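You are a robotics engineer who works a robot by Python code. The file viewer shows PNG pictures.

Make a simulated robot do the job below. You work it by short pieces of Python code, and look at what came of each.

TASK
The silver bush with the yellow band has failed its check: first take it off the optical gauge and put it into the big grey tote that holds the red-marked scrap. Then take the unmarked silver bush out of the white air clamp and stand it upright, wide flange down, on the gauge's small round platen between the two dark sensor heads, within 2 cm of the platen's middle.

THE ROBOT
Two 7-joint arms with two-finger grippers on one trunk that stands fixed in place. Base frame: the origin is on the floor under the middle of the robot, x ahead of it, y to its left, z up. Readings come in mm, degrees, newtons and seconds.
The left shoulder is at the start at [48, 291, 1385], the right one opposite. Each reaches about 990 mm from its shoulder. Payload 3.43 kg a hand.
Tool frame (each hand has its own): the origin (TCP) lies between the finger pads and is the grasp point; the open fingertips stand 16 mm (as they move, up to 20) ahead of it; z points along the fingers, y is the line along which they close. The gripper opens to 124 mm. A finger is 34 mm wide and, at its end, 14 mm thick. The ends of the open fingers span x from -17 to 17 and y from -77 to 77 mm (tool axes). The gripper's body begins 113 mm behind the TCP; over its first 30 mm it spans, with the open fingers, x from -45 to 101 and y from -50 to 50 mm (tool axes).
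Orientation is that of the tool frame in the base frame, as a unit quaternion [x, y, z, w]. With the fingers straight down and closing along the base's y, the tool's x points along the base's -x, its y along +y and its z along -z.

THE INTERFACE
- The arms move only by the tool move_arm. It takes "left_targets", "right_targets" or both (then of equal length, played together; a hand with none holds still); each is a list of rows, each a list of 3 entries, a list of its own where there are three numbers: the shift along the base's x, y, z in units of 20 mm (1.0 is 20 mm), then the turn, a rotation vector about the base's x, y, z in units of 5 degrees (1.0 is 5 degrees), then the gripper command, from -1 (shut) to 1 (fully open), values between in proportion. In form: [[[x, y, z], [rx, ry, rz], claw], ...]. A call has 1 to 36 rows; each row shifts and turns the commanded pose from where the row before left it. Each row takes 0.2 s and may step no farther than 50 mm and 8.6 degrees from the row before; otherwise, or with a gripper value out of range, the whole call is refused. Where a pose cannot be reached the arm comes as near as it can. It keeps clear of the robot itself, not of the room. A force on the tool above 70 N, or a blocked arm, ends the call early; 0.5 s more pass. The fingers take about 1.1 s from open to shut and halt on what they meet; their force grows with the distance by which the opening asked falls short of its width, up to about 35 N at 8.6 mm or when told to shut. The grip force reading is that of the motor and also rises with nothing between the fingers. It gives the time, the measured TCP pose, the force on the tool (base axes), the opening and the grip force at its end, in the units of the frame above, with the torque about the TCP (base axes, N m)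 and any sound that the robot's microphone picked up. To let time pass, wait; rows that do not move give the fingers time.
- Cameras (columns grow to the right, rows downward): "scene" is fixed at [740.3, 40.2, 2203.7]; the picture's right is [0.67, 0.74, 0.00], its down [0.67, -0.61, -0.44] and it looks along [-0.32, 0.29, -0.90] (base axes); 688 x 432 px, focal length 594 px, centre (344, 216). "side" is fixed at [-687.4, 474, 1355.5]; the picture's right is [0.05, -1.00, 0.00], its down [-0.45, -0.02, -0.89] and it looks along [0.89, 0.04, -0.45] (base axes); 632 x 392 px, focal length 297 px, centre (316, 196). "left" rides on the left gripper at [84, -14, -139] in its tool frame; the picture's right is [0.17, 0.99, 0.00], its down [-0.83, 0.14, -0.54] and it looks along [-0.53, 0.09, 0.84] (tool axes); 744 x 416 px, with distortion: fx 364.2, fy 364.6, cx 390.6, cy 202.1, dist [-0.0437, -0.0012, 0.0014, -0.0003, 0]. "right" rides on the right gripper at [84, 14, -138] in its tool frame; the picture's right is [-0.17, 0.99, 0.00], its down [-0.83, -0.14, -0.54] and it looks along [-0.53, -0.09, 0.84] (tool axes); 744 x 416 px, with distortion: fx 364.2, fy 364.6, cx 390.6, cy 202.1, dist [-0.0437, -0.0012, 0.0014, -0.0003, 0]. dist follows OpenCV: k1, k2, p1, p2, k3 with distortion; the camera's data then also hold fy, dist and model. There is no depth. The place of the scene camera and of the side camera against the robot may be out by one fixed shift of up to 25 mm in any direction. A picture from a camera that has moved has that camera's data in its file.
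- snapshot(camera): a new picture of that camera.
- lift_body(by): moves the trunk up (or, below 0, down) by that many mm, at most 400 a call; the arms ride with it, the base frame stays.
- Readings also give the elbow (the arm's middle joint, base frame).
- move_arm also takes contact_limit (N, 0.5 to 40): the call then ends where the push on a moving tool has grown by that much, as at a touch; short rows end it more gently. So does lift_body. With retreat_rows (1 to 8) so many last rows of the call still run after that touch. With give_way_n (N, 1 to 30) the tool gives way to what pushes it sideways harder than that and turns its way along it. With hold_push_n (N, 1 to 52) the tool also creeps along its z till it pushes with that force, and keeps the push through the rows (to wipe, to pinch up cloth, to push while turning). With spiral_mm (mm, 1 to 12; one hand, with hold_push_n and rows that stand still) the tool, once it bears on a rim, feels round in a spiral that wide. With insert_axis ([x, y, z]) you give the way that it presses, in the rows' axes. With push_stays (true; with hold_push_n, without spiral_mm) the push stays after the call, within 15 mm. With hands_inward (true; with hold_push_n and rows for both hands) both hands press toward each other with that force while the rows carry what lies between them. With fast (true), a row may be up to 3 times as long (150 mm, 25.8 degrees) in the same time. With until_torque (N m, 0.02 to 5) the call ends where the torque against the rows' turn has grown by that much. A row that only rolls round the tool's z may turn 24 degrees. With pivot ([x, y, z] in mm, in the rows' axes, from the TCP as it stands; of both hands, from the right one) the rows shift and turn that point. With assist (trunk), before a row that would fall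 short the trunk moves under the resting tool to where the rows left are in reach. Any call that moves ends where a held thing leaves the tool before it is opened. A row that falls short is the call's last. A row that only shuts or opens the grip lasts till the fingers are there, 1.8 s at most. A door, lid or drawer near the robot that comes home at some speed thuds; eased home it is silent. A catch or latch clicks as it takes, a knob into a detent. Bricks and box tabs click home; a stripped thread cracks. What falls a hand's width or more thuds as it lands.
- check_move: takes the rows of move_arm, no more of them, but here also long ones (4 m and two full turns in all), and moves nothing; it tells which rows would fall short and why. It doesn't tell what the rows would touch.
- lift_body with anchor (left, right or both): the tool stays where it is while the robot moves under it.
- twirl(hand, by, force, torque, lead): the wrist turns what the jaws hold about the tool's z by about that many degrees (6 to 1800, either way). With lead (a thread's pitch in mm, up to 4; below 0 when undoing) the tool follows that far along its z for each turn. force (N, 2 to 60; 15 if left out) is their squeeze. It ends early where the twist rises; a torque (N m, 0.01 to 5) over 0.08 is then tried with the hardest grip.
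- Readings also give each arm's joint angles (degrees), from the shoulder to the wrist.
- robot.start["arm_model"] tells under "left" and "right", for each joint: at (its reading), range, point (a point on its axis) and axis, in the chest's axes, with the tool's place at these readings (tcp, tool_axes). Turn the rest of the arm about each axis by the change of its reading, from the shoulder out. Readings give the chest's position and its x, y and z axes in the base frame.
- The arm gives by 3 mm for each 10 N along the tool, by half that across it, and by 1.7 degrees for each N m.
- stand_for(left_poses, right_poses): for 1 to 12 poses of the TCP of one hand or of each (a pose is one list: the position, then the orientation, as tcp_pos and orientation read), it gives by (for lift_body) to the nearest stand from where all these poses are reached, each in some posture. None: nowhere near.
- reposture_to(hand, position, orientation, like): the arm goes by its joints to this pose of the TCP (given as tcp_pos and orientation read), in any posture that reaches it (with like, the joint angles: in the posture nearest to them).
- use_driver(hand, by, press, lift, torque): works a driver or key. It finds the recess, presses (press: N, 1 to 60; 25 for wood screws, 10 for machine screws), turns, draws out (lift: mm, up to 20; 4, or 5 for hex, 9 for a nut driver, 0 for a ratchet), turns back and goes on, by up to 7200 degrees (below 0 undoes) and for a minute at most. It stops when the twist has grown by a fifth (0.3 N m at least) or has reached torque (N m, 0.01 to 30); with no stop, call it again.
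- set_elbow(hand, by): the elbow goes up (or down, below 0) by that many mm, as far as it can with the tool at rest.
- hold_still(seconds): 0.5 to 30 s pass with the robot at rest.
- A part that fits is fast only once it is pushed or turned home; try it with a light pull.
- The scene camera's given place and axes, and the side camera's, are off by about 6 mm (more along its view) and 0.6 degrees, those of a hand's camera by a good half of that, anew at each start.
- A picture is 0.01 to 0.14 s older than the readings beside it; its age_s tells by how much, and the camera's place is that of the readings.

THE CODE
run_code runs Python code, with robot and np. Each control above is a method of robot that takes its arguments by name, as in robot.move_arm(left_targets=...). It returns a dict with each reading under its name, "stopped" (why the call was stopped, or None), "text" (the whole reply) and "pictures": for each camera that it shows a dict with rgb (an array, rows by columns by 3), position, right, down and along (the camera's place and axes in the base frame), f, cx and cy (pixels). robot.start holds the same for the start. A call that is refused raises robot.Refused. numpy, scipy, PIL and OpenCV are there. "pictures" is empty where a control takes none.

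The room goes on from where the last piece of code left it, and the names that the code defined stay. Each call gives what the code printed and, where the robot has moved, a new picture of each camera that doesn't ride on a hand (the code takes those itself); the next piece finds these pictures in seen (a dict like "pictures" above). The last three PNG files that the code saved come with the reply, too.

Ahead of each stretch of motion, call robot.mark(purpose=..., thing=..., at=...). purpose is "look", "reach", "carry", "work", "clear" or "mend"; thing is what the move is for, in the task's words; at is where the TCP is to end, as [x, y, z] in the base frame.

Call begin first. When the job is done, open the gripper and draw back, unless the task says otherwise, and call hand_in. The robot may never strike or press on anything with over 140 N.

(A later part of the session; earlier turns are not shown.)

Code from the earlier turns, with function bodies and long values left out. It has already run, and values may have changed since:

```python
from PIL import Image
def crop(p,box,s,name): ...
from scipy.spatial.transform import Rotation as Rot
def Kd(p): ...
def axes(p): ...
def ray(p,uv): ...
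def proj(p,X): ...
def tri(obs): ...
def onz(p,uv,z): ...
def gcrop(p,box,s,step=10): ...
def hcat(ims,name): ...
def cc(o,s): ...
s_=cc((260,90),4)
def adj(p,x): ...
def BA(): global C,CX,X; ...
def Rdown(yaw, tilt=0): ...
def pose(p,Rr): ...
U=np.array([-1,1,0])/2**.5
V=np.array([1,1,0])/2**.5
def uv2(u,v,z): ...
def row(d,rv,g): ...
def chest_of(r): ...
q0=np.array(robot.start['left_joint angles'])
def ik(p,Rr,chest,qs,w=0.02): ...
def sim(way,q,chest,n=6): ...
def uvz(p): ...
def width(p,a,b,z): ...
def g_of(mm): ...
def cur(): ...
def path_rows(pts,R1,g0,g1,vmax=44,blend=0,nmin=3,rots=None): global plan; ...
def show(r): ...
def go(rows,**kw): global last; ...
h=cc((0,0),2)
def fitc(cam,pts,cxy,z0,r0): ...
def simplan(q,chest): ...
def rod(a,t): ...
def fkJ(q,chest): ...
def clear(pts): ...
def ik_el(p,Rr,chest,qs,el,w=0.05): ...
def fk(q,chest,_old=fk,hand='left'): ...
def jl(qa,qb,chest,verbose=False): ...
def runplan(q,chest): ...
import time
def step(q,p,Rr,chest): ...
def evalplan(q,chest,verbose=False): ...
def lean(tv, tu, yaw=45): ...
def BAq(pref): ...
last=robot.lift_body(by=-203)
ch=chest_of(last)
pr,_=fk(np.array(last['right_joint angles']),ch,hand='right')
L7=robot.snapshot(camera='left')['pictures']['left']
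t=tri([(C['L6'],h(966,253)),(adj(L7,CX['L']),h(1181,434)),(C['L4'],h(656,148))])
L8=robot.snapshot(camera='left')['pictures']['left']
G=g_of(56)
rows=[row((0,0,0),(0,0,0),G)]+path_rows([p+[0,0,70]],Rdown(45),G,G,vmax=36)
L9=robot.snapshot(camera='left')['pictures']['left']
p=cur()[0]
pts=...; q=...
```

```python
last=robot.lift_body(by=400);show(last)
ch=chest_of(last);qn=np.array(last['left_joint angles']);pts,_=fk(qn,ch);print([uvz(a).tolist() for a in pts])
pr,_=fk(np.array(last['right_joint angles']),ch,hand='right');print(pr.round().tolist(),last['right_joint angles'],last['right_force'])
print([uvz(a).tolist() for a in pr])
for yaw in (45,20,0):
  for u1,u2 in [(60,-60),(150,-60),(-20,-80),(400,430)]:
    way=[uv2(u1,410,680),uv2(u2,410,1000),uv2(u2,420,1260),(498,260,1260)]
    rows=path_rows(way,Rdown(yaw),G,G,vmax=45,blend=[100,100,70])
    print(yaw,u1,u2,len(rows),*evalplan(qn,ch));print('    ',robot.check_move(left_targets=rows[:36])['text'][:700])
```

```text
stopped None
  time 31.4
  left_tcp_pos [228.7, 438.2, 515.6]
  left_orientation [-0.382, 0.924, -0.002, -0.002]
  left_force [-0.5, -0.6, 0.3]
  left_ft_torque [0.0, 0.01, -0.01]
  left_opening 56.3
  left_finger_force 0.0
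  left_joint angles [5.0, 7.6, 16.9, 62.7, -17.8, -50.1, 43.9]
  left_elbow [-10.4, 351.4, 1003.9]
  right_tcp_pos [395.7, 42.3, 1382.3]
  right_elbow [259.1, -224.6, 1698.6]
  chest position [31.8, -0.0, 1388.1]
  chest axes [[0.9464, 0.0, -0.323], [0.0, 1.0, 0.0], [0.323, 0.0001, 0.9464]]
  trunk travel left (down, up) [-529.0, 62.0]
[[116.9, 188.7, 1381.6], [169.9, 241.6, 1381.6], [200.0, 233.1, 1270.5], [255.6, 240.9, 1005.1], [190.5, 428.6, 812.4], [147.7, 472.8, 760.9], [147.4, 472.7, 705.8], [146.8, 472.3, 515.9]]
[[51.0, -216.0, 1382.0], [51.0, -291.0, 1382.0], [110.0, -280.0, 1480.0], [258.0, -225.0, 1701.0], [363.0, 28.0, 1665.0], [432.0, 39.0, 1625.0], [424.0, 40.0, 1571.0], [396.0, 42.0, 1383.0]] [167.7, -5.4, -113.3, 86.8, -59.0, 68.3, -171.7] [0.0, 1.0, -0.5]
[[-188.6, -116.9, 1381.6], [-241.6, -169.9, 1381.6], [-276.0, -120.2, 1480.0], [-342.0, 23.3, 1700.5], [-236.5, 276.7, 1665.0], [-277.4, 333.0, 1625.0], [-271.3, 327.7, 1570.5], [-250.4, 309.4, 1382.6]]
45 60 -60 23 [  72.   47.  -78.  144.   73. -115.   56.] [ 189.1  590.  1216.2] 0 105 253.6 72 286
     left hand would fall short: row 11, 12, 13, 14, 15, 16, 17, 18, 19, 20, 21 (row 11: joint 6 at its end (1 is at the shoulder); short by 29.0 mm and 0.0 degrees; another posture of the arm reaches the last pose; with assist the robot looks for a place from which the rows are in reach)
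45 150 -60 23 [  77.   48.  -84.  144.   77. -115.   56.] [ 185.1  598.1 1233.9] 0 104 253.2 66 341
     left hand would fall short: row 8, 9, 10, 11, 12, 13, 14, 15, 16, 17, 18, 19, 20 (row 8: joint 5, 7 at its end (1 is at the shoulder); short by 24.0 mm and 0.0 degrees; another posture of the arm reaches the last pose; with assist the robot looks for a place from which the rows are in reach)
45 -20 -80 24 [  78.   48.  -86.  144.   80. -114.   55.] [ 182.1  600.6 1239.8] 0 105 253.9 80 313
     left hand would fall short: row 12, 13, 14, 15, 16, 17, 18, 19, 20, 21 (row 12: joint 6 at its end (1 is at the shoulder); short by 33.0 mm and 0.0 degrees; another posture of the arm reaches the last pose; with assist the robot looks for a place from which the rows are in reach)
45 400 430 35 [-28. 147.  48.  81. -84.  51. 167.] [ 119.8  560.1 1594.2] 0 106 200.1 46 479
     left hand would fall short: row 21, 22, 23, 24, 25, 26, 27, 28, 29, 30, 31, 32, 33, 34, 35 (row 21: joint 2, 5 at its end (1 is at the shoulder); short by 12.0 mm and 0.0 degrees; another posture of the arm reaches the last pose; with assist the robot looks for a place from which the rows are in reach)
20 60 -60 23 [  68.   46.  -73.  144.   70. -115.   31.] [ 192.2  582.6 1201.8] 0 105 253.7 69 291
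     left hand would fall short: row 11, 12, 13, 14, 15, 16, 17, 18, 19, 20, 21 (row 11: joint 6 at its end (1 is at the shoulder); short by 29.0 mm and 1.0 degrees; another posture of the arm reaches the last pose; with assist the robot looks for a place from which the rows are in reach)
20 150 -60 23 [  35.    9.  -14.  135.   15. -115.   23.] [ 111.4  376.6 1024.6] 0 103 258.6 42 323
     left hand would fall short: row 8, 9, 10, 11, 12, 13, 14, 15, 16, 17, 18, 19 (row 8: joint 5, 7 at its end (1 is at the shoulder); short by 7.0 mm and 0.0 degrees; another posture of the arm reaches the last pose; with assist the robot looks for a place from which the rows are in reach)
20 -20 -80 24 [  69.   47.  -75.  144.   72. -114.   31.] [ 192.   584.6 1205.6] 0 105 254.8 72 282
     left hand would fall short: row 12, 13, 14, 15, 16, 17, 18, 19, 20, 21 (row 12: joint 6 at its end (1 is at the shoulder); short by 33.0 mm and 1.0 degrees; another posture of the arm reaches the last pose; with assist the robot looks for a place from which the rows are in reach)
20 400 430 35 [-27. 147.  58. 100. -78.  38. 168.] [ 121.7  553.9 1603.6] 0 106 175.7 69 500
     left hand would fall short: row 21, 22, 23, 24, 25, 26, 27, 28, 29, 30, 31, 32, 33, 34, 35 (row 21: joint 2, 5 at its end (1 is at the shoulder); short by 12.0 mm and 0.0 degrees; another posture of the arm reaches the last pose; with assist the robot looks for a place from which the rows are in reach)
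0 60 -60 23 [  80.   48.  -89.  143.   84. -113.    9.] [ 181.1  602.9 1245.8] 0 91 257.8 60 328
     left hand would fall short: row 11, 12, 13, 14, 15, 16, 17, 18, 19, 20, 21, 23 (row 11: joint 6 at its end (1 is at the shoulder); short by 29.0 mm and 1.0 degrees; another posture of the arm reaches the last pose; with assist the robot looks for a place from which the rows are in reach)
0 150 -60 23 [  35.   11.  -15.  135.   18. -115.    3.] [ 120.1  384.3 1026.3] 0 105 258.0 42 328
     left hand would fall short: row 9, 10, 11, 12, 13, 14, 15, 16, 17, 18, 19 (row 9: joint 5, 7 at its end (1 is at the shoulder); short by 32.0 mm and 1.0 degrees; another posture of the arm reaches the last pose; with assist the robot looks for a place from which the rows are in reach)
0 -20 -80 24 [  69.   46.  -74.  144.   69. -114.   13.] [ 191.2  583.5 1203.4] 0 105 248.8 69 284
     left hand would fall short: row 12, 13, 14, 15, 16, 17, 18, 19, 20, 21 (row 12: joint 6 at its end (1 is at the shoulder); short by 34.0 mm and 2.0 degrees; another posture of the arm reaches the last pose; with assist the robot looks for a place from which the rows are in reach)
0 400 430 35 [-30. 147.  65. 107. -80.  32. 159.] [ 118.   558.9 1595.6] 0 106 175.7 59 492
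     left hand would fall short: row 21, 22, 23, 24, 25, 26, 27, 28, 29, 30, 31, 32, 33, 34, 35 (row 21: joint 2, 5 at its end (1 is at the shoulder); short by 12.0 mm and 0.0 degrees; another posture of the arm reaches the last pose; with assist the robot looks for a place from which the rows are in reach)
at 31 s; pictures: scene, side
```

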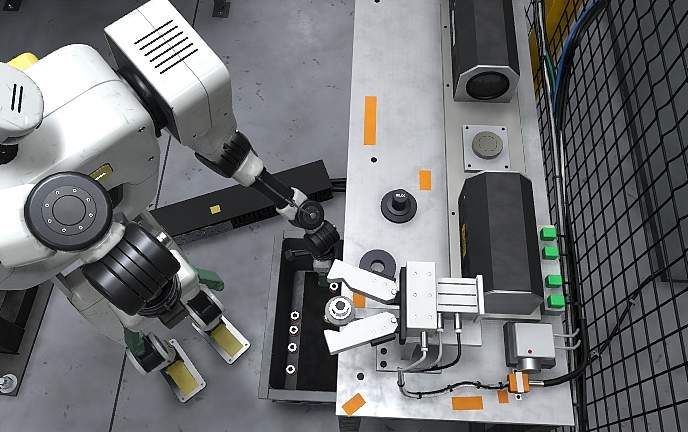

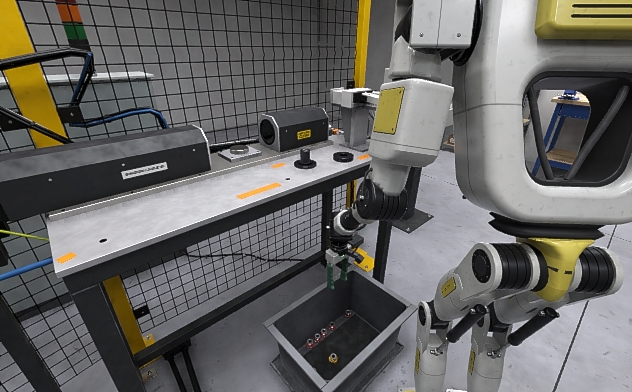

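```python
cb=X['cbush'];print(cb,uvz(cb),X['jawtip'])
for q_ in [(270,752),(322,750),(360,790),(505,845),(256,962),(322,968),(358,932),(503,888)]:
    print('jaw',(uvz(onz(C['S'],s_(*q_),X['jawtip'][2]))-uvz(cb)).round(1))
def line(q,pts_,Rs,chest,ds=40,verbose=True):
    from scipy.spatial.transform import Slerp
    a,Rt=fk(q,chest);a=a[-1];Ra=Rot.from_matrix(Rt);out=[]
    for b,Rb in zip(pts_,Rs):
        b=np.array(b,float);n=max(2,int(np.linalg.norm(b-a)/ds));sl=Slerp([0,1],Rot.concatenate([Ra,Rb]))
        for k in range(1,n+1):
            q,e,pts=step(q,a+(b-a)*k/n,sl(k/n),chest);out.append((q,e,pts))
        a,Ra=b,Rb
    return out
qc=line(q0,[(498,260,1255)],[Rdown(-45)],ch)[-1][0];print('clamp',qc.round())
for u1,u2 in [(-70,-20),(-90,60)]:
  o=line(qc,[uv2(u1,420,1250),uv2(u1,410,1000),uv2(u2,400,700),uv2(147,440,516)],[Rdown(-45)]*3+[Rdown(0)],ch,ds=50)
  for q,e,pts in o: print(uvz(pts[-1]),q.round(),round(e),uvz(pts[3]),round(clear(pts)),jl(qn,q,ch))
```

```text
[ 495.68083389  259.65925767 1178.78328151] [-166.9  534.1 1178.8] [ 427.10207504  312.05380589 1186.33727592]
jaw [ 48.3 -25.1   7.5]
jaw [50.3 -1.6  7.5]
jaw [31.9 16.4  7.5]
jaw [ 8.9 81.8  7.5]
jaw [-48.5 -25.9   7.5]
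jaw [-49.9   2.9   7.5]
jaw [-33.3  18.    7.5]
jaw [-10.9  81.1   7.5]
clamp [-30. 146.  65. 107. -80.  32. 114.]
[-135.5  497.3 1253.3] [-28. 143.  69. 119. -79.  32. 123.] 0 [ 143.7  563.5 1593.4] 303 (0, 52, 524)
[-102.8  458.7 1251.7] [-27. 140.  72. 129. -78.  33. 132.] 0 [ 165.1  563.7 1594.6] 310 (0, 56, 522)
[ -70.  420. 1250.] [-25. 138.  76. 139. -75.  36. 142.] 0 [ 182.3  561.3 1598. ] 320 (0, 61, 529)
[ -70.  418. 1200.] [-31. 139.  73. 142. -73.  27. 145.] 0 [ 163.1  576.2 1574.4] 275 (0, 58, 528)
[ -70.  416. 1150.] [-37. 140.  70. 143. -71.  17. 147.] 0 [ 140.3  589.4 1546.8] 233 (0, 54, 529)
[ -70.  414. 1100.] [-44. 142.  67. 143. -70.   8. 147.] 0 [ 116.9  600.5 1513.9] 194 (0, 50, 531)
[ -70.  412. 1050.] [-52. 143.  63. 142. -69.  -2. 146.] 0 [  96.2  608.7 1476.2] 161 (0, 46, 536)
[ -70.  410. 1000.] [-59. 145.  60. 138. -67. -10. 143.] 0 [  80.5  613.4 1435.7] 138 (0, 43, 546)
[-61.7 408.3 950. ] [-66. 145.  57. 135. -65. -18. 139.] 0 [  77.2  616.3 1394. ] 132 (0, 41, 555)
[-50.1 411.5 903.8] [-66. 147.  44. 131. -51. -22. 133.] 9 [  68.7  614.2 1389.1] 128 (0, 42, 562)
[-34.8 420.2 867.1] [-66. 147.  34. 127. -37. -24. 124.] 31 [  73.   615.4 1385.1] 116 (0, 44, 561)
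[-19.3 430.8 841.5] [-66. 147.  25. 124. -26. -23. 117.] 60 [  76.9  616.4 1382.6] 100 (0, 45, 555)
[ -5.3 441.7 825.4] [-66. 147.  19. 122. -18. -21. 112.] 96 [  79.8  617.1 1381.2] 85 (0, 45, 547)
[  6.6 451.7 815.3] [-66. 147.  15. 120. -13. -19. 109.] 136 [  81.9  617.6 1380.4] 72 (0, 45, 538)
[ 31.8 463.3 806.2] [-66. 147.  10. 119.  -8. -18. 114.] 159 [  84.6  618.2 1379.6] 59 (0, 45, 516)
[ 56.4 474.7 799.5] [-66. 147.   6. 117.  -5. -17. 121.] 187 [  86.9  618.8 1379.1] 47 (0, 45, 491)
[ 79.2 485.6 795. ] [-66. 147.   2. 116.  -2. -16. 127.] 218 [  89.   619.2 1378.9] 37 (0, 44, 467)
[100.2 495.9 792. ] [-66. 147.  -1. 115.  -0. -14. 135.] 251 [  90.7  619.6 1378.8] 27 (0, 44, 443)
[270.4 554.7 777.5] [-66.  90.  31. 108. -43. -22. 104.] 313 [ 241.7  620.9 1369.3] 0 (0, 25, 182)
[-129.1  478.  1252.5] [-28. 143.  70. 122. -78.  32. 127.] 0 [ 145.3  562.6 1594.9] 306 (0, 54, 530)
[ -90.  420. 1250.] [-26. 141.  76. 136. -75.  35. 142.] 0 [ 162.4  559.8 1600.4] 320 (0, 60, 542)
[ -90.  418. 1200.] [-32. 141.  73. 139. -73.  26. 145.] 0 [ 143.7  574.2 1576.2] 275 (0, 57, 542)
[ -90.  416. 1150.] [-38. 143.  70. 140. -71.  17. 146.] 0 [ 122.   586.7 1548.2] 233 (0, 54, 544)
[ -90.  414. 1100.] [-45. 144.  67. 140. -69.   8. 146.] 0 [  99.8  597.  1515.6] 194 (0, 50, 547)
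[ -90.  412. 1050.] [-52. 146.  63. 138. -68.  -1. 145.] 0 [  80.   604.4 1478.7] 161 (0, 46, 553)
[ -90.  410. 1000.] [-60. 147.  62. 135. -68.  -9. 143.] 0 [  67.6  610.8 1430.4] 138 (0, 43, 563)
[-64.9 408.3 950. ] [-64. 146.  54. 134. -62. -17. 140.] 0 [  68.6  613.6 1404.3] 132 (0, 42, 558)
[-36.4 412.3 904.7] [-64. 146.  41. 133. -48. -23. 132.] 11 [  73.1  615.1 1398.5] 127 (0, 42, 549)
[ -6.7 419.6 867.3] [-64. 146.  28. 130. -33. -27. 122.] 29 [  78.5  616.6 1394.1] 117 (0, 44, 538)
[ 21.9 430.  842.4] [-64. 146.  17. 127. -20. -26. 114.] 57 [  83.6  617.9 1391.5] 102 (0, 44, 521)
[ 46.7 441.3 827.9] [-64. 146.  10. 125. -11. -24. 108.] 93 [  87.3  618.8 1390.3] 87 (0, 45, 502)
[ 67.6 451.8 819.3] [-64. 146.   5. 123.  -6. -21. 105.] 135 [  90.   619.3 1389.7] 73 (0, 44, 483)
[ 83.4 467.2 812. ] [-64. 146.   2. 121.  -3. -19. 113.] 172 [  91.9  619.7 1389.5] 57 (0, 44, 464)
[102.6 482.4 806.2] [-64. 134.   8. 119. -13. -17. 115.] 212 [ 111.9  623.4 1388. ] 40 (0, 40, 421)
[143.8 499.2 798.6] [-64. 126.   3. 117.  -5. -16. 114.] 251 [ 224.1  623.9 1378.2] 24 (0, 38, 368)
[309.9 534.5 815.4] [-59.  88.  16. 112. -35. -21.  99.] 354 [ 467.3  485.  1344.2] 2 (0, 23, 178)
at 31 s; pictures: none, as the robot has not moved
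```

```python
hov=np.array([498,259,1250.])
for um,z1 in [(300,720),(340,720),(380,720),(420,720)]:
  for u2 in (380,420):
    way=[uv2(um,405,z1),uv2(u2,420,1030),uv2(200,590,1200),hov+uv2(130,15,10),hov]
    rows=path_rows(way,None,G,g_of(46),vmax=45,blend=[130,60,150,60],rots=[Rdown(45),Rdown(45),Rdown(5),Rdown(-30),Rdown(-45)])
    print(um,u2,len(rows),*evalplan(qn,ch));print('    ',robot.check_move(left_targets=rows[:36])['text'][:400])
```

```text
300 380 30 [-30. 147.  64. 108. -79.  32. 115.] [ 116.6  560.3 1593.1] 0 102 129.3 67 467
     left hand would fall short: row 14, 15, 16, 17, 18, 19, 20, 21, 22, 23, 24, 25, 26, 27, 28, 29, 30 (row 14: joint 1, 4, 5 at its end (1 is at the shoulder); short by 35.0 mm and 0.0 degrees; another posture of the arm reaches the last pose; with assist the robot looks for a place from which the rows are in reach)
300 420 31 [-29. 147.  63. 108. -77.  32. 115.] [ 117.   557.9 1596.9] 0 102 125.7 82 500
     left hand would fall short: row 14, 15, 16, 17, 18, 19, 20, 21, 22, 23, 24, 25, 26, 27, 28, 29, 30, 31 (row 14: joint 1, 5 at its end (1 is at the shoulder); short by 22.0 mm and 0.0 degrees; another posture of the arm reaches the last pose; with assist the robot looks for a place from which the rows are in reach)
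340 380 30 [-29. 147.  63. 108. -77.  32. 115.] [ 117.   557.9 1596.8] 0 102 128.0 80 483
     left hand would fall short: row 14, 15, 16, 17, 18, 19, 20, 21, 22, 23, 24, 25, 26, 27, 28, 29, 30 (row 14: joint 1, 4, 5 at its end (1 is at the shoulder); short by 29.0 mm and 0.0 degrees; another posture of the arm reaches the last pose; with assist the robot looks for a place from which the rows are in reach)
340 420 31 [-33. 146.  68. 107. -82.  30. 114.] [ 115.1  567.5 1581.4] 0 101 126.2 64 461
     left hand would fall short: row 14, 15, 16, 17, 18, 19, 20, 21, 22, 23, 24, 25, 26, 27, 28, 29, 30, 31 (row 14: joint 1, 5 at its end (1 is at the shoulder); short by 16.0 mm and 0.0 degrees; another posture of the arm reaches the last pose; with assist the robot looks for a place from which the rows are in reach)
380 380 31 [-31. 146.  66. 108. -80.  31. 115.] [ 115.9  564.3 1586.8] 0 101 125.6 77 473
     left hand would fall short: row 15, 16, 17, 18, 19, 20, 21, 22, 23, 24, 25, 26, 27, 28, 29, 30, 31 (row 15: joint 1, 5 at its end (1 is at the shoulder); short by 42.0 mm and 1.0 degrees; another posture of the arm reaches the last pose; with assist the robot looks for a place from which the rows are in reach)
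380 420 31 [-29. 147.  63. 108. -78.  32. 115.] [ 117.   558.2 1596.3] 0 101 128.8 53 411
     left hand would fall short: row 14, 15, 16, 17, 18, 19, 20, 21, 22, 23, 24, 25, 26, 27, 28, 29, 30, 31 (row 14: joint 1, 5 at its end (1 is at the shoulder); short by 8.0 mm and 0.0 degrees; another posture of the arm reaches the last pose; with assist the robot looks for a place from which the rows are in reach)
420 380 31 [-30. 147.  64. 108. -78.  32. 115.] [ 116.8  559.  1595.1] 0 102 125.4 43 432
     left hand would fall short: row 15, 16, 17, 18, 19, 20, 21, 22, 23, 24, 25, 26, 27, 28, 29, 30, 31 (row 15: joint 1, 5 at its end (1 is at the shoulder); short by 30.0 mm and 0.0 degrees; another posture of the arm reaches the last pose; with assist the robot looks for a place from which the rows are in reach)
420 420 32 [-29. 147.  63. 108. -78.  32. 115.] [ 116.9  558.4 1596.1] 0 102 124.5 77 456
     left hand would fall short: row 15, 16, 17, 18, 19, 20, 21, 22, 23, 24, 25, 26, 27, 28, 29, 30, 31, 32 (row 15: joint 1, 5 at its end (1 is at the shoulder); short by 20.0 mm and 0.0 degrees; another posture of the arm reaches the last pose; with assist the robot looks for a place from which the rows are in reach)
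at 31 s; pictures: scene, side
```

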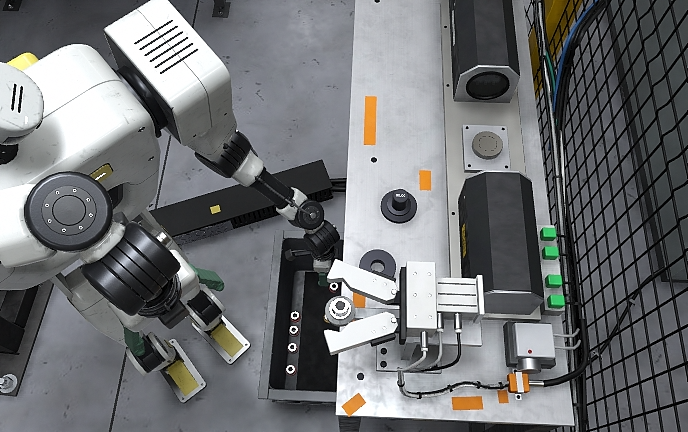

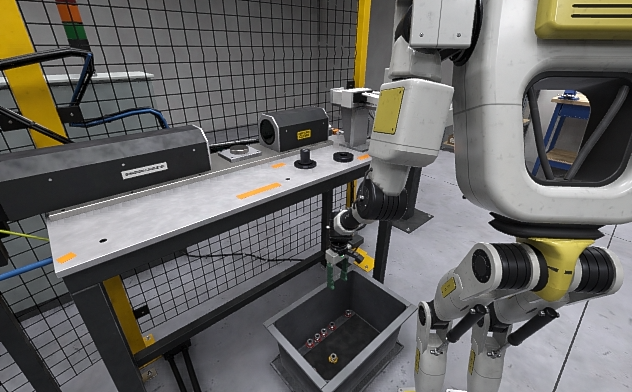

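```python
real_last=last
def fake(q):
    global last
    pts,Rt=fk(q,ch);last={'left_tcp_pos':pts[-1],'left_orientation':Rot.from_matrix(Rt).as_quat()}
res=[]
for (um,vm,zm) in [(100,380,700),(20,380,750),(100,380,800),(200,380,750),(300,380,750),(380,380,800),(400,390,900),(400,400,1000),(300,390,850)]:
  for az in (60,75,90,105,120):
    el=np.array([51,291,1500.])+600*np.array([np.cos(np.radians(az)),np.sin(np.radians(az)),0])
    yaw=45 if um>=200 else 0
    qm,e=ik_el(uv2(um,vm,zm),Rdown(yaw),ch,np.array([15,70,-60,110,-10,-35,110.]),el)
    j=jl(qn,qm,ch)
    if e>1: continue
    fake(qm)
    if um>=200:
        way=[uv2(400,425,1045),uv2(200,590,1200),hov+uv2(130,15,10),hov];rots=[Rdown(35),Rdown(0),Rdown(-30),Rdown(-45)];bl=[60,150,60]
    else:
        way=[uv2(-90,400,1000),uv2(-110,420,1260),hov];rots=[Rdown(-30),Rdown(-45),Rdown(-45)];bl=[130,70]
    rows=path_rows(way,None,G,G,vmax=45,blend=bl,rots=rots)
    print((um,vm,zm),az,qm.round(),j,'|',len(rows),*evalplan(qm,ch))
last=real_last
```

```text
(100, 380, 700) 60 [  77.   47. -137.  112.  -23.  -43.  138.] (42, 31, 383) | 19 [ 150.   34. -115.  108.  -79.   31.  115.] [ 116.7  561.1 1591.9] 4 120 0.6 9 187
(100, 380, 700) 75 [  64.   54. -117.  112.  -31.  -45.  130.] (28, 26, 335) | 19 [ 146.   35. -109.  107.  -84.   29.  114.] [ 114.2  571.6 1574.4] 0 118 0.7 10 201
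(100, 380, 700) 90 [ 46.  57. -93. 112. -38. -47. 122.] (24, 21, 274) | 19 [ 146.   35. -109.  107.  -84.   29.  114.] [ 114.2  571.6 1574.4] 0 115 0.7 14 222
(100, 380, 700) 105 [ 27.  56. -67. 111. -45. -51. 113.] (27, 15, 206) | 19 [ 146.   35. -110.  107.  -84.   29.  114.] [ 114.2  571.5 1574.5] 0 113 0.7 15 243
(100, 380, 700) 120 [ 11.  51. -44. 111. -51. -54. 104.] (37, 11, 145) | 19 [ 146.   35. -109.  107.  -84.   29.  114.] [ 114.2  571.6 1574.4] 0 112 0.7 26 272
(20, 380, 750) 60 [  83.   40. -129.  117.  -43.  -40.  156.] (32, 34, 325) | 17 [ 147.   34. -111.  107.  -83.   30.  114.] [ 114.9  569.1 1578.7] 1 144 0.7 9 162
(20, 380, 750) 75 [  73.   45. -113.  116.  -52.  -43.  151.] (26, 29, 298) | 17 [ 146.   35. -109.  107.  -84.   29.  114.] [ 114.2  571.5 1574.5] 0 144 0.7 9 169
(20, 380, 750) 90 [ 60.  48. -95. 116. -60. -46. 146.] (21, 24, 264) | 17 [ 146.   35. -109.  107.  -84.   29.  114.] [ 114.2  571.5 1574.5] 0 144 0.7 9 180
(20, 380, 750) 105 [ 46.  48. -77. 115. -69. -50. 142.] (23, 20, 224) | 17 [ 146.   35. -110.  107.  -84.   29.  114.] [ 114.2  571.5 1574.6] 0 144 0.7 13 196
(20, 380, 750) 120 [ 34.  45. -59. 114. -77. -54. 137.] (27, 15, 181) | 17 [ 146.   35. -109.  107.  -84.   29.  114.] [ 114.2  571.6 1574.4] 0 139 0.7 17 212
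(100, 380, 800) 60 [  92.   50. -143.  130.  -35.  -46.  150.] (16, 37, 435) | 17 [ 155.   31. -123.  109.  -72.   34.  117.] [ 118.2  544.4 1615.6] 4 145 0.7 9 167
(100, 380, 800) 75 [  79.   58. -124.  130.  -46.  -47.  147.] (4, 32, 389) | 17 [ 146.   35. -109.  107.  -84.   29.  114.] [ 114.2  571.6 1574.3] 0 145 0.7 9 174
(100, 380, 800) 90 [  61.   62. -100.  129.  -56.  -49.  144.] (0, 27, 333) | 17 [ 146.   35. -110.  107.  -84.   29.  114.] [ 114.3  571.4 1574.8] 0 145 0.7 9 185
(100, 380, 800) 105 [ 41.  62. -74. 129. -67. -50. 141.] (2, 22, 271) | 17 [ 146.   35. -109.  107.  -84.   29.  114.] [ 114.2  571.6 1574.3] 0 145 0.7 21 207
(100, 380, 800) 120 [ 25.  58. -52. 128. -77. -52. 139.] (9, 17, 214) | 17 [ 146.   35. -110.  107.  -84.   29.  114.] [ 114.2  571.5 1574.6] 0 145 0.7 21 224
(200, 380, 750) 60 [  79.   64. -147.  123.   -8.  -45.  162.] (16, 33, 434) | 25 [-29. 147.  63. 108. -77.  32. 115.] [ 117.1  557.2 1597.8] 0 128 0.7 31 367
(200, 380, 750) 75 [  72.   68. -137.  123.  -12.  -45.  160.] (9, 32, 406) | 25 [-29. 147.  63. 108. -77.  32. 115.] [ 117.1  557.1 1598.1] 0 128 0.7 26 347
(200, 380, 750) 90 [ 40.  74. -97. 122. -22. -46. 153.] (3, 25, 299) | 25 [-29. 147.  63. 108. -77.  32. 115.] [ 117.1  557.3 1597.7] 0 128 0.7 12 296
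(200, 380, 750) 105 [  4.  71. -52. 122. -31. -48. 147.] (13, 18, 185) | 25 [-29. 147.  63. 108. -77.  32. 115.] [ 117.   557.7 1597.2] 0 128 0.6 54 381
(200, 380, 750) 120 [-15.  63. -26. 122. -40. -49. 141.] (28, 13, 134) | 25 [-29. 147.  63. 108. -77.  32. 115.] [ 117.   557.7 1597.2] 0 128 239.5 109 544
(300, 380, 750) 60 [  69.   77. -147.  119.    7.  -37.  141.] (9, 33, 374) | 24 [-29. 147.  63. 108. -77.  32. 115.] [ 117.1  557.4 1597.6] 0 129 0.6 21 333
(300, 380, 750) 75 [  69.   77. -147.  119.    7.  -37.  141.] (9, 33, 374) | 24 [-29. 147.  63. 108. -77.  32. 115.] [ 117.1  557.4 1597.6] 0 129 0.6 21 333
(300, 380, 750) 90 [ 21.  82. -91. 119.  -1. -37. 136.] (14, 25, 235) | 24 [-29. 147.  63. 108. -77.  32. 115.] [ 117.1  557.4 1597.5] 0 129 0.7 28 300
(300, 380, 750) 105 [-34.  75. -26. 119. -12. -37. 129.] (35, 20, 160) | 24 [-29. 147.  63. 108. -77.  32. 115.] [ 117.1  557.2 1597.8] 0 129 239.6 111 489
(300, 380, 750) 120 [-44.  64.  -6. 119. -23. -38. 123.] (52, 17, 147) | 24 [-29. 147.  63. 108. -77.  32. 115.] [ 117.   557.9 1596.9] 0 114 126.9 81 423
(380, 380, 800) 60 [-66.  98. -24. 121.  21. -28. 132.] (18, 31, 230) | 23 [-29. 147.  63. 108. -77.  32. 115.] [ 117.1  557.1 1598.1] 0 130 234.5 116 446
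(380, 380, 800) 75 [-66.  98. -24. 121.  21. -28. 132.] (18, 31, 230) | 23 [-29. 147.  63. 108. -77.  32. 115.] [ 117.1  557.2 1597.8] 0 130 235.5 114 455
(380, 380, 800) 90 [  40.   93. -121.  121.   11.  -28.  128.] (0, 31, 291) | 23 [-29. 147.  63. 108. -77.  32. 115.] [ 117.1  557.4 1597.6] 0 130 0.7 12 275
(380, 380, 800) 105 [  68.   95. -147.  121.    8.  -27.  127.] (0, 35, 365) | 23 [-29. 147.  63. 108. -77.  32. 115.] [ 117.1  557.  1598.1] 0 130 0.3 12 297
(380, 380, 800) 120 [  68.   95. -147.  121.    8.  -27.  127.] (0, 35, 365) | 23 [-29. 147.  63. 108. -77.  32. 115.] [ 117.1  557.1 1598.1] 0 130 0.3 12 297
(400, 390, 900) 60 [-57. 116. -56. 131.  49. -23. 130.] (20, 34, 216) | 21 [-29. 147.  63. 108. -77.  32. 115.] [ 117.1  557.1 1598. ] 0 133 231.2 118 390
(400, 390, 900) 75 [-32. 110. -70. 131.  35. -22. 128.] (17, 31, 201) | 21 [-29. 147.  63. 108. -77.  32. 115.] [ 117.   557.7 1597.1] 0 133 237.5 117 417
(400, 390, 900) 90 [  12.  109. -100.  132.   17.  -21.  125.] (0, 32, 262) | 21 [-29. 147.  63. 108. -77.  32. 115.] [ 117.1  557.3 1597.7] 0 134 0.6 38 276
(400, 390, 900) 105 [  54.  116. -124.  132.   -4.  -21.  122.] (0, 35, 374) | 21 [-29. 147.  63. 108. -77.  32. 115.] [ 117.1  557.1 1598. ] 0 133 0.3 12 253
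(400, 390, 900) 120 [  79.  126. -132.  132.  -24.  -22.  119.] (0, 37, 452) | 21 [-29. 147.  63. 108. -77.  32. 115.] [ 117.1  557.5 1597.5] 0 133 0.6 13 261
(400, 400, 1000) 60 [-48. 126. -82. 141.  62. -11. 124.] (26, 35, 198) | 18 [-29. 147.  63. 108. -77.  32. 115.] [ 117.1  557.2 1597.9] 0 132 228.7 115 374
(400, 400, 1000) 75 [-32. 125. -87. 141.  50. -11. 124.] (10, 34, 210) | 18 [-29. 147.  63. 108. -77.  32. 115.] [ 117.1  557.2 1597.9] 0 131 232.7 99 405
(400, 400, 1000) 90 [  0. 126. -98. 141.  26. -11. 124.] (0, 35, 266) | 18 [-29. 147.  63. 108. -77.  32. 115.] [ 117.   558.  1596.7] 0 144 0.3 58 284
(400, 400, 1000) 105 [  44.  133. -109.  141.  -11.  -12.  125.] (0, 37, 386) | 18 [-29. 147.  63. 108. -77.  32. 115.] [ 117.1  557.6 1597.2] 0 144 0.4 13 223
(400, 400, 1000) 120 [  74.  141. -110.  141.  -42.  -11.  125.] (0, 40, 480) | 18 [-29. 147.  63. 108. -77.  32. 115.] [ 117.1  557.5 1597.3] 0 144 0.7 13 231
(300, 390, 850) 60 [-65. 117. -27. 134.  28. -38. 143.] (0, 37, 289) | 22 [-29. 147.  63. 108. -77.  32. 115.] [ 117.1  557.1 1598.1] 0 130 237.8 113 456
(300, 390, 850) 75 [-47. 105. -33. 134.  12. -37. 141.] (0, 31, 242) | 22 [-29. 147.  63. 108. -77.  32. 115.] [ 117.1  557.3 1597.7] 0 130 0.6 96 410
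(300, 390, 850) 90 [ 17.  97. -85. 134.  -4. -37. 138.] (0, 29, 273) | 22 [-29. 147.  63. 108. -77.  32. 115.] [ 117.1  557.3 1597.7] 0 130 0.7 26 284
(300, 390, 850) 105 [  88.  104. -144.  134.  -20.  -37.  136.] (0, 37, 451) | 22 [-29. 147.  63. 108. -77.  32. 115.] [ 117.   557.9 1596.8] 0 130 0.2 29 310
(300, 390, 850) 120 [  93.  106. -147.  134.  -23.  -37.  135.] (0, 37, 462) | 22 [-29. 147.  63. 108. -77.  32. 115.] [ 117.   558.  1596.7] 0 130 0.1 29 312
at 31 s; pictures: none, as the robot has not moved
```

```python
good=[];t0=time.time()
for u1,z1 in [(140,720),(70,720),(0,720),(100,850)]:
 for u2 in (-60,-110):
  for tv in (0,-10,-20,-30):
   for tu in (0,-15,-30):
    vv=420+245*np.sin(np.radians(tv))*.9
    way=[uv2(u1+245*np.sin(np.radians(tu)),vv,z1),uv2(u2+245*np.sin(np.radians(tu*.7)),420+245*np.sin(np.radians(tv*.7)),1000),uv2(-110,425,1255),hov]
    rows=path_rows(way,None,G,g_of(46),vmax=45,blend=[130,120,65],rots=[lean(tv,tu,20),lean(tv*.7,tu*.7,-15),Rdown(-40),Rdown(-45)])
    r=evalplan(qn,ch);tx=robot.check_move(left_targets=rows[:36])['text']
    if r[4]<10 or 'every' in tx: print(u1,z1,u2,tv,tu,len(rows),*r,tx[:150])
print(time.time()-t0)
```

```text
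83 458.3 100 408 every row is in reach
70 720 -60 -10 -30 24 [ 146.   35. -110.  107.  -84.   29.  114.] [ 114.2  571.5 1574.5] 0 88 0.5 18 403 every row is in reach
70 720 -60 -20 0 23 [  69.   46.  -75.  144.   69. -115.  -32.] [ 189.   583.9 1203.9] 0 91 239.4 69 403 every row is in reach
70 720 -60 -20 -15 24 [  66.   46.  -74.  143.   68. -110.  -31.] [ 195.   576.9 1191.7] 1 96 250.2 102 410 every row is in reach
70 720 -60 -20 -30 24 [ 146.   35. -109.  107.  -84.   29.  114.] [ 114.2  571.6 1574.5] 0 65 0.7 25 412 every row is in reach
70 720 -60 -30 0 24 [  81.   48.  -89.  144.   83. -115.  -35.] [ 179.5  603.8 1248. ] 0 88 238.6 57 429 every row is in reach
70 720 -60 -30 -15 24 [  63.   45.  -69.  144.   65. -113.  -32.] [ 195.7  569.4 1179.1] 0 71 243.8 119 518 every row is in reach
70 720 -60 -30 -30 27 [ 146.   35. -110.  107.  -84.   29.  114.] [ 114.2  571.4 1574.7] 0 49 0.6 41 425 every row is in reach
70 720 -110 0 -15 23 [ -17.   12.    6.  143.    9. -114.  -41.] [ 356.3  149.1 1056.4] 0 99 520.3 102 441 every row is in reach
70 720 -110 0 -30 24 [ 146.   35. -109.  107.  -84.   29.  114.] [ 114.2  571.6 1574.4] 0 104 0.5 23 397 every row is in reach
70 720 -110 -10 0 23 [  80.   48.  -89.  144.   83. -114.  -36.] [ 179.7  602.5 1244.7] 0 94 237.8 82 389 every row is in reach
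70 720 -110 -10 -15 23 [  70.   47.  -78.  143.   74. -113.  -34.] [ 190.2  586.  1208.2] 1 97 242.8 97 445 every row is in reach
70 720 -110 -10 -30 24 [ 146.   35. -109.  107.  -84.   29.  114.] [ 114.2  571.6 1574.3] 0 88 0.6 18 398 every row is in reach
70 720 -110 -20 0 24 [  54.   42.  -56.  144.   59. -114.  -36.] [ 202.7  542.4 1141.7] 0 91 275.5 65 422 every row is in reach
70 720 -110 -20 -15 24 [  44.   36.  -44.  144.   49. -112.  -36.] [ 205.5  503.5 1100.1] 0 96 248.5 100 423 every row is in reach
70 720 -110 -20 -30 25 [ 146.   35. -109.  107.  -84.   29.  114.] [ 114.2  571.6 1574.4] 0 68 0.6 18 400 every row is in reach
70 720 -110 -30 0 24 [   6.  -22.   30.  138.  -39. -115.  -37.] [ 191.8  426.2 1043.2] 0 89 242.6 54 421 every row is in reach
70 720 -110 -30 -15 24 [  -5.  -22.   35.  140.  -39. -113.  -39.] [ 163.4   66.8 1037.4] 0 78 528.8 94 417 every row is in reach
70 720 -110 -30 -30 27 [ 146.   35. -110.  107.  -84.   29.  114.] [ 114.3  571.1 1575.2] 0 48 0.6 41 421 every row is in reach
0 720 -60 0 -15 23 [  75.   48.  -83.  144.   83. -115.  -38.] [ 188.9  596.2 1229.8] 0 99 235.8 82 380 every row is in reach
0 720 -60 0 -30 24 [ 146.   35. -109.  107.  -84.   29.  114.] [ 114.2  571.5 1574.5] 0 104 0.7 33 404 every row is in reach
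0 720 -60 -10 0 23 [  53.   41.  -54.  144.   58. -114.  -36.] [ 203.   539.6 1138.2] 0 93 240.5 56 351 every row is in reach
0 720 -60 -10 -15 24 [ -13.   44.  -23.  143.   48. -115.  -38.] [ 400.7  217.3 1073. ] 0 98 498.9 85 395 every row is in reach
0 720 -60 -10 -30 24 [ 146.   35. -109.  107.  -84.   29.  114.] [ 114.2  571.5 1574.5] 0 87 0.7 18 400 every row is in reach
0 720 -60 -20 0 23 [  45.   33.  -40.  141.   48. -115.  -39.] [ 188.7  497.  1092.6] 0 92 243.2 35 331 every row is in reach
0 720 -60 -20 -15 24 [  35.   10.  -15.  135.   16. -114.  -41.] [ 116.7  375.5 1023.4] 0 95 243.4 95 384 every row is in reach
0 720 -60 -20 -30 25 [ 146.   35. -110.  107.  -84.   29.  114.] [ 114.3  571.5 1574.6] 0 63 0.5 31 408 every row is in reach
0 720 -60 -30 0 24 [  76.   48.  -83.  143.   83. -115.  -38.] [ 186.5  596.3 1229.9] 0 89 237.5 81 417 every row is in reach
0 720 -60 -30 -15 24 [ -13.   10.    9.  143.    4. -114.  -41.] [ 337.2  160.8 1043.1] 0 80 490.4 88 439 every row is in reach
0 720 -60 -30 -30 27 [ 146.   35. -109.  107.  -84.   29.  114.] [ 114.2  571.6 1574.4] 0 47 53.8 48 427 every row is in reach
0 720 -110 0 -15 24 [  51.   40.  -52.  144.   56. -115.  -36.] [ 201.5  533.3 1130.6] 0 99 239.2 53 337 every row is in reach
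0 720 -110 0 -30 24 [ 146.   35. -109.  107.  -84.   29.  114.] [ 114.3  571.5 1574.5] 0 104 0.3 35 397 every row is in reach
0 720 -110 -10 0 23 [  71.   47.  -78.  144.   73. -115.  -33.] [ 188.1  588.1 1212.1] 0 93 239.2 72 369 every row is in reach
0 720 -110 -10 -15 24 [ -13.    9.   12.  142.    2. -113.  -41.] [ 345.3  169.9 1045.2] 0 90 507.4 102 400 every row is in reach
0 720 -110 -10 -30 25 [ 146.   35. -109.  107.  -84.   29.  114.] [ 114.2  571.6 1574.4] 0 83 0.6 19 395 every row is in reach
0 720 -110 -20 0 24 [  81.   48.  -89.  144.   84. -115.  -36.] [ 178.7  603.7 1247.6] 0 92 235.9 82 422 every row is in reach
0 720 -110 -20 -15 24 [  67.   53.  -77.  144.   79. -112.  -36.] [ 236.7  584.4 1216.8] 0 96 247.8 76 428 every row is in reach
0 720 -110 -20 -30 25 [ 146.   35. -110.  107.  -84.   29.  114.] [ 114.2  571.5 1574.5] 0 64 0.5 28 402 every row is in reach
0 720 -110 -30 0 24 [  78.   47.  -87.  144.   79. -114.  -33.] [ 179.9  599.9 1238. ] 0 89 241.5 62 402 every row is in reach
0 720 -110 -30 -15 25 [  73.   47.  -83.  143.   79. -111.  -36.] [ 189.3  591.4 1219.3] 1 93 247.1 98 489 every row is in reach
0 720 -110 -30 -30 28 [ 146.   35. -109.  107.  -84.   29.  114.] [ 114.2  571.6 1574.4] 0 49 0.5 24 405 every row is in reach
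100 850 -60 0 -15 23 [  33.   23.  -27.  137.   34. -114.  -41.] [ 187.8  420.5 1039.9] 0 89 243.7 93 406 every row is in reach
100 850 -60 0 -30 24 [ 146.   35. -109.  107.  -84.   29.  114.] [ 114.2  571.6 1574.4] 0 92 0.6 25 434 every row is in reach
100 850 -60 -10 0 23 [  72.   47.  -78.  144.   78. -115.  -37.] [ 191.9  589.7 1215.8] 0 85 236.3 71 414 every row is in reach
100 850 -60 -10 -15 23 [  72.   47.  -79.  143.   78. -114.  -37.] [ 189.9  589.  1214.1] 1 88 240.0 83 446 every row is in reach
100 850 -60 -10 -30 24 [ 146.   35. -109.  107.  -84.   29.  114.] [ 114.2  571.6 1574.3] 0 89 0.7 27 438 every row is in reach
100 850 -60 -20 0 23 [  45.   34.  -41.  141.   49. -115.  -39.] [ 190.5  500.  1095.4] 0 83 241.6 47 377 every row is in reach
100 850 -60 -20 -15 23 [ 146.   35. -109.  107.  -84.   29.  114.] [ 114.2  571.6 1574.3] 0 86 406.0 82 506 every row is in reach
100 850 -60 -20 -30 25 [ 146.   35. -109.  107.  -84.   29.  114.] [ 114.2  571.6 1574.3] 0 74 0.6 30 423 every row is in reach
100 850 -60 -30 0 24 [  48.   39.  -49.  144.   54. -113.  -36.] [ 204.9  521.8 1118.3] 0 80 246.9 68 397 every row is in reach
100 850 -60 -30 -15 24 [ 146.   35. -109.  107.  -84.   29.  114.] [ 114.2  571.5 1574.5] 0 83 433.1 82 515 every row is in reach
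100 850 -60 -30 -30 26 [ 146.   35. -109.  107.  -84.   29.  114.] [ 114.2  571.6 1574.4] 0 60 0.5 33 428 every row is in reach
100 850 -110 0 -15 23 [  52.   41.  -54.  144.   58. -113.  -36.] [ 204.   537.9 1136.4] 0 90 242.4 93 432 every row is in reach
100 850 -110 0 -30 24 [ 146.   35. -109.  107.  -84.   29.  114.] [ 114.2  571.6 1574.4] 0 92 0.6 24 423 every row is in reach
100 850 -110 -10 0 23 [  69.   46.  -75.  143.   69. -114.  -31.] [ 188.7  582.3 1200.9] 1 85 241.3 66 383 every row is in reach
100 850 -110 -10 -15 23 [  69.   47.  -78.  144.   73. -111.  -33.] [ 193.5  584.  1204.6] 0 88 246.8 82 448 every row is in reach
100 850 -110 -10 -30 24 [ 146.   35. -109.  107.  -84.   29.  114.] [ 114.2  571.6 1574.3] 0 90 0.6 22 429 every row is in reach
100 850 -110 -20 0 24 [  43.   33.  -40.  142.   47. -112.  -38.] [ 195.1  490.5 1087.5] 0 83 246.7 70 404 every row is in reach
100 850 -110 -20 -15 24 [ 146.   35. -109.  107.  -84.   29.  114.] [ 114.2  571.5 1574.5] 0 86 92.2 71 466 every row is in reach
100 850 -110 -20 -30 24 [ 146.   35. -110.  107.  -84.   29.  114.] [ 114.3  571.5 1574.5] 0 84 264.4 69 474 every row is in reach
100 850 -110 -30 0 24 [  53.   41.  -54.  144.   58. -114.  -36.] [ 203.3  538.1 1136.5] 0 80 242.9 57 407 every row is in reach
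100 850 -110 -30 -15 24 [ 146.   35. -109.  107.  -84.   29.  114.] [ 114.2  571.5 1574.5] 0 83 118.3 68 491 every row is in reach
100 850 -110 -30 -30 27 [ 146.   35. -110.  107.  -84.   29.  114.] [ 114.2  571.5 1574.6] 0 88 199.9 60 478 every row is in reach
40.67502021789551
at 31 s; pictures: scene, side
```

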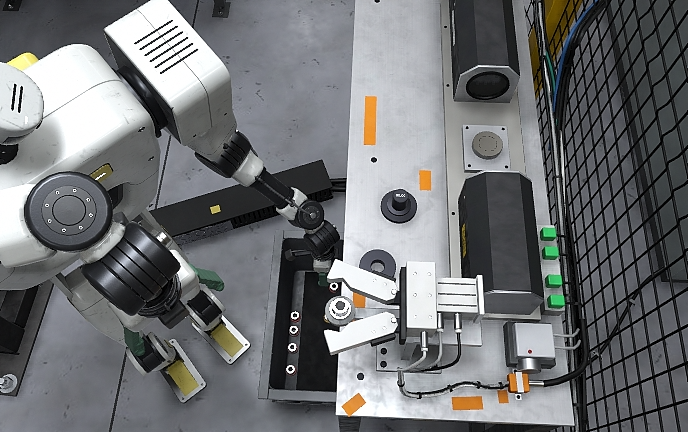

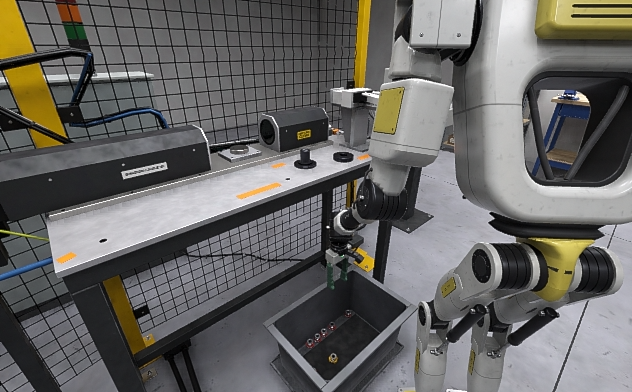

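```python
way=[uv2(-50,392,720),uv2(-180,395,1000),uv2(-95,412,1262),hov]
rots=[lean(-6,-30,20),lean(-4,-21,-18),Rdown(-42),Rdown(-45)]
rows=path_rows(way,None,G,g_of(46),vmax=42,blend=[130,120,62],rots=rots)
print(len(rows),robot.check_move(left_targets=rows)['text'])
def boxd(P_,lo,hi): return np.linalg.norm(np.maximum(np.maximum(np.array(lo)-P_,P_-np.array(hi)),0),axis=1).min()
def handpts(p,Rr):
    L_=[[x,y,z] for x in(-17,17) for y in(-42,42) for z in(20,-20,-60)]+[[x,y,z] for x in(-45,45) for y in(-55,55) for z in(-90,-113,-150,-190)]+[[113,y,z] for y in(-35,10) for z in(-125,-170)]
    return p+np.array(L_)@Rr.as_matrix().T
rseg=np.vstack([np.linspace(pr[i],pr[i+1],10) for i in range(3,7)]+[np.linspace(pr[7]+[0,70,-16],pr[7]+[15,45,110],6)])
q=qn.copy();T=np.array([U,V,[0,0,1]]).T
for p,Rr in plan:
    q,e,pts=step(q,p,Rr,ch);H=handpts(p,Rr);seg=np.vstack([np.linspace(pts[i],pts[i+1],10) for i in range(3,7)])
    print(uvz(p),q.round(),round(e),'elb',uvz(pts[3]).round(),'tab',round(clear(pts)),round(boxd(H@T,[-335,535,870],[2000,2000,953])),'clamp',round(boxd(H@T,[-260,505,1130],[-78,800,1197])),round(boxd(seg@T,[-260,505,1130],[-78,800,1197])),'right',round(np.linalg.norm(seg[:,None]-rseg[None],axis=2).min()))
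qcl=q
o=line(qcl,[(498,259,1183),(498,259,1245),(430,700,1190),(401,829,1100),(401,829,1032)],[Rdown(-45),Rdown(-45),Rdown(10),Rdown(20),Rdown(20)],ch,ds=50)
for q,e,pts in o: print(uvz(pts[-1]),q.round(),round(e),uvz(pts[3]))
```

```text
26 every row is in reach
[141.  468.7 523. ] [  4.   7.  18.  65. -20. -51.  44.] 0 elb [ 258.  234. 1006.] tab 127 158 clamp 448 410 right 597
[121.5 460.9 543.1] [  2.   5.  19.  71. -24. -53.  45.] 0 elb [ 262.  217. 1007.] tab 120 137 clamp 423 406 right 603
[ 94.9 450.2 570.5] [ -0.   3.  21.  78. -31. -54.  45.] 0 elb [ 261.  197. 1009.] tab 110 112 clamp 390 383 right 605
[ 67.4 439.1 598.9] [ -1.   1.  24.  84. -39. -56.  47.] 0 elb [ 256.  180. 1010.] tab 105 93 clamp 357 359 right 601
[ 39.8 428.1 627.4] [ -2.  -2.  26.  89. -47. -57.  49.] 0 elb [ 248.  167. 1011.] tab 106 82 clamp 326 335 right 593
[ 12.8 417.7 656.5] [ -1.  -4.  29.  94. -57. -57.  53.] 0 elb [ 237.  159. 1010.] tab 111 73 clamp 295 312 right 572
[-12.9 409.1 687.4] [ -0.  -5.  31.  97. -67. -57.  58.] 0 elb [ 227.  158. 1009.] tab 114 60 clamp 265 289 right 547
[-37.  402.3 720. ] [  1.  -5.  31. 101. -78. -55.  65.] 0 elb [ 220.  164. 1007.] tab 113 53 clamp 234 266 right 522
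[-59.5 397.4 754. ] [  1.  -0.  23. 107. -81. -54.  76.] 0 elb [ 240.  187. 1006.] tab 101 53 clamp 199 229 right 481
[-80.2 394.4 789.4] [  3.  11.  10. 113. -82. -52.  90.] 0 elb [ 275.  244. 1010.] tab 106 54 clamp 166 188 right 435
[-99.  393.3 825.9] [  9.  23.  -4. 119. -83. -49. 107.] 0 elb [ 292.  325. 1025.] tab 132 58 clamp 138 148 right 390
[-116.5  393.5  863.1] [ 21.  33. -20. 124. -84. -46. 122.] 0 elb [ 283.  414. 1055.] tab 136 60 clamp 118 102 right 345
[-133.5  394.   900.5] [ 38.  41. -37. 128. -84. -42. 136.] 0 elb [ 251.  495. 1102.] tab 140 66 clamp 71 70 right 291
[-147.4  394.6  939.2] [ 56.  44. -54. 131. -84. -36. 146.] 0 elb [ 209.  554. 1158.] tab 144 90 clamp 31 60 right 236
[-155.8  395.8  979.3] [ 73.  44. -67. 135. -84. -30. 153.] 0 elb [ 171.  592. 1218.] tab 147 96 clamp 25 86 right 191
[-158.6  397.3 1020.3] [ 88.  43. -76. 137. -84. -21. 158.] 0 elb [ 139.  614. 1282.] tab 158 104 clamp 26 95 right 158
[-155.4  399.3 1061.2] [101.  42. -81. 138. -83. -11. 161.] 0 elb [ 119.  622. 1343.] tab 177 126 clamp 30 96 right 138
[-146.8  401.6 1101.3] [111.  41. -84. 139. -83.  -1. 161.] 0 elb [ 113.  623. 1396.] tab 203 155 clamp 32 97 right 125
[-134.5  404.1 1140.4] [120.  41. -85. 140. -83.   8. 160.] 0 elb [ 115.  619. 1444.] tab 231 188 clamp 46 98 right 117
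[-121.8  406.6 1179.4] [128.  41. -87. 139. -83.  18. 157.] 0 elb [ 121.  610. 1488.] tab 263 222 clamp 53 98 right 114
[-109.7  410.2 1218.5] [137.  40. -89. 137. -83.  27. 152.] 0 elb [ 130.  595. 1532.] tab 295 258 clamp 51 97 right 113
[-110.   431.7 1251.4] [146.  38. -96. 131. -83.  33. 140.] 0 elb [ 138.  576. 1572.] tab 317 285 clamp 46 91 right 117
[-128.3  467.4 1256.6] [ 148.   38. -102.  123.  -83.   32.  131.] 1 elb [ 139.  572. 1579.] tab 312 285 clamp 40 70 right 131
[-148.6  501.4 1253.3] [ 147.   37. -106.  116.  -84.   30.  122.] 1 elb [ 129.  572. 1577.] tab 303 280 clamp 36 56 right 152
[-163.5  526.2 1250.9] [ 146.   35. -109.  110.  -84.   30.  116.] 0 elb [ 118.  571. 1576.] tab 298 278 clamp 34 54 right 172
[-169.   535.3 1250. ] [ 146.   35. -110.  107.  -84.   29.  114.] 0 elb [ 114.  571. 1575.] tab 297 277 clamp 33 53 right 180
[-168.9  535.3 1216.5] [ 143.   35. -111.  109.  -81.   26.  116.] 0 [ 111.4  580.2 1557.9]
[-168.9  535.2 1183. ] [ 140.   36. -112.  111.  -79.   22.  117.] 0 [ 107.3  588.1 1540.3]
[-169.   535.2 1214. ] [ 143.   35. -111.  109.  -81.   26.  116.] 0 [ 111.1  580.8 1556.6]
[-169.   535.2 1245. ] [ 146.   35. -110.  108.  -83.   29.  114.] 0 [ 113.9  572.5 1572.8]
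[-123.9  567.9 1238. ] [ 148.   42. -114.  110.  -84.   28.  116.] 0 [ 160.5  581.5 1564.8]
[ -78.9  600.9 1231.1] [ 151.   48. -120.  111.  -84.   27.  116.] 0 [ 204.8  582.8 1559.2]
[ -33.9  633.9 1224.2] [ 156.   53. -127.  110.  -84.   26.  115.] 0 [ 244.7  579.2 1553.7]
[  11.1  666.9 1217.4] [ 161.   57. -135.  108.  -84.   25.  113.] 0 [ 278.5  572.7 1548.2]
[  56.1  699.9 1210.5] [ 166.   60. -144.  103.  -84.   24.  111.] 0 [ 305.4  565.5 1542.5]
[  88.2  737.1 1195.4] [ 166.   63. -147.   97.  -84.   22.  109.] 16 [ 319.2  567.  1526.4]
[ 122.5  779.9 1177.3] [ 163.   66. -147.   88.  -84.   19.  106.] 35 [ 326.6  571.8 1506.2]
[ 167.7  821.  1164.1] [ 160.   68. -147.   77.  -84.   19.  101.] 43 [ 330.1  575.5 1491.1]
[ 215.6  840.  1141.4] [ 157.   70. -147.   69.  -84.   18.   96.] 29 [ 336.2  577.7 1474.1]
[ 262.5  852.  1124. ] [ 153.   71. -147.   61.  -84.   18.   91.] 9 [ 339.2  579.5 1461.1]
[ 302.6  869.8 1100. ] [ 145.   70. -147.   50.  -81.   23.   86.] 0 [ 326.4  588.3 1448. ]
[ 302.7  869.6 1066. ] [ 141.   71. -146.   52.  -76.   24.   89.] 0 [ 328.  590. 1434.]
[ 302.7  869.6 1032. ] [ 135.   71. -145.   52.  -70.   25.   91.] 0 [ 326.2  592.6 1420.3]
at 31 s; pictures: scene, side
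```

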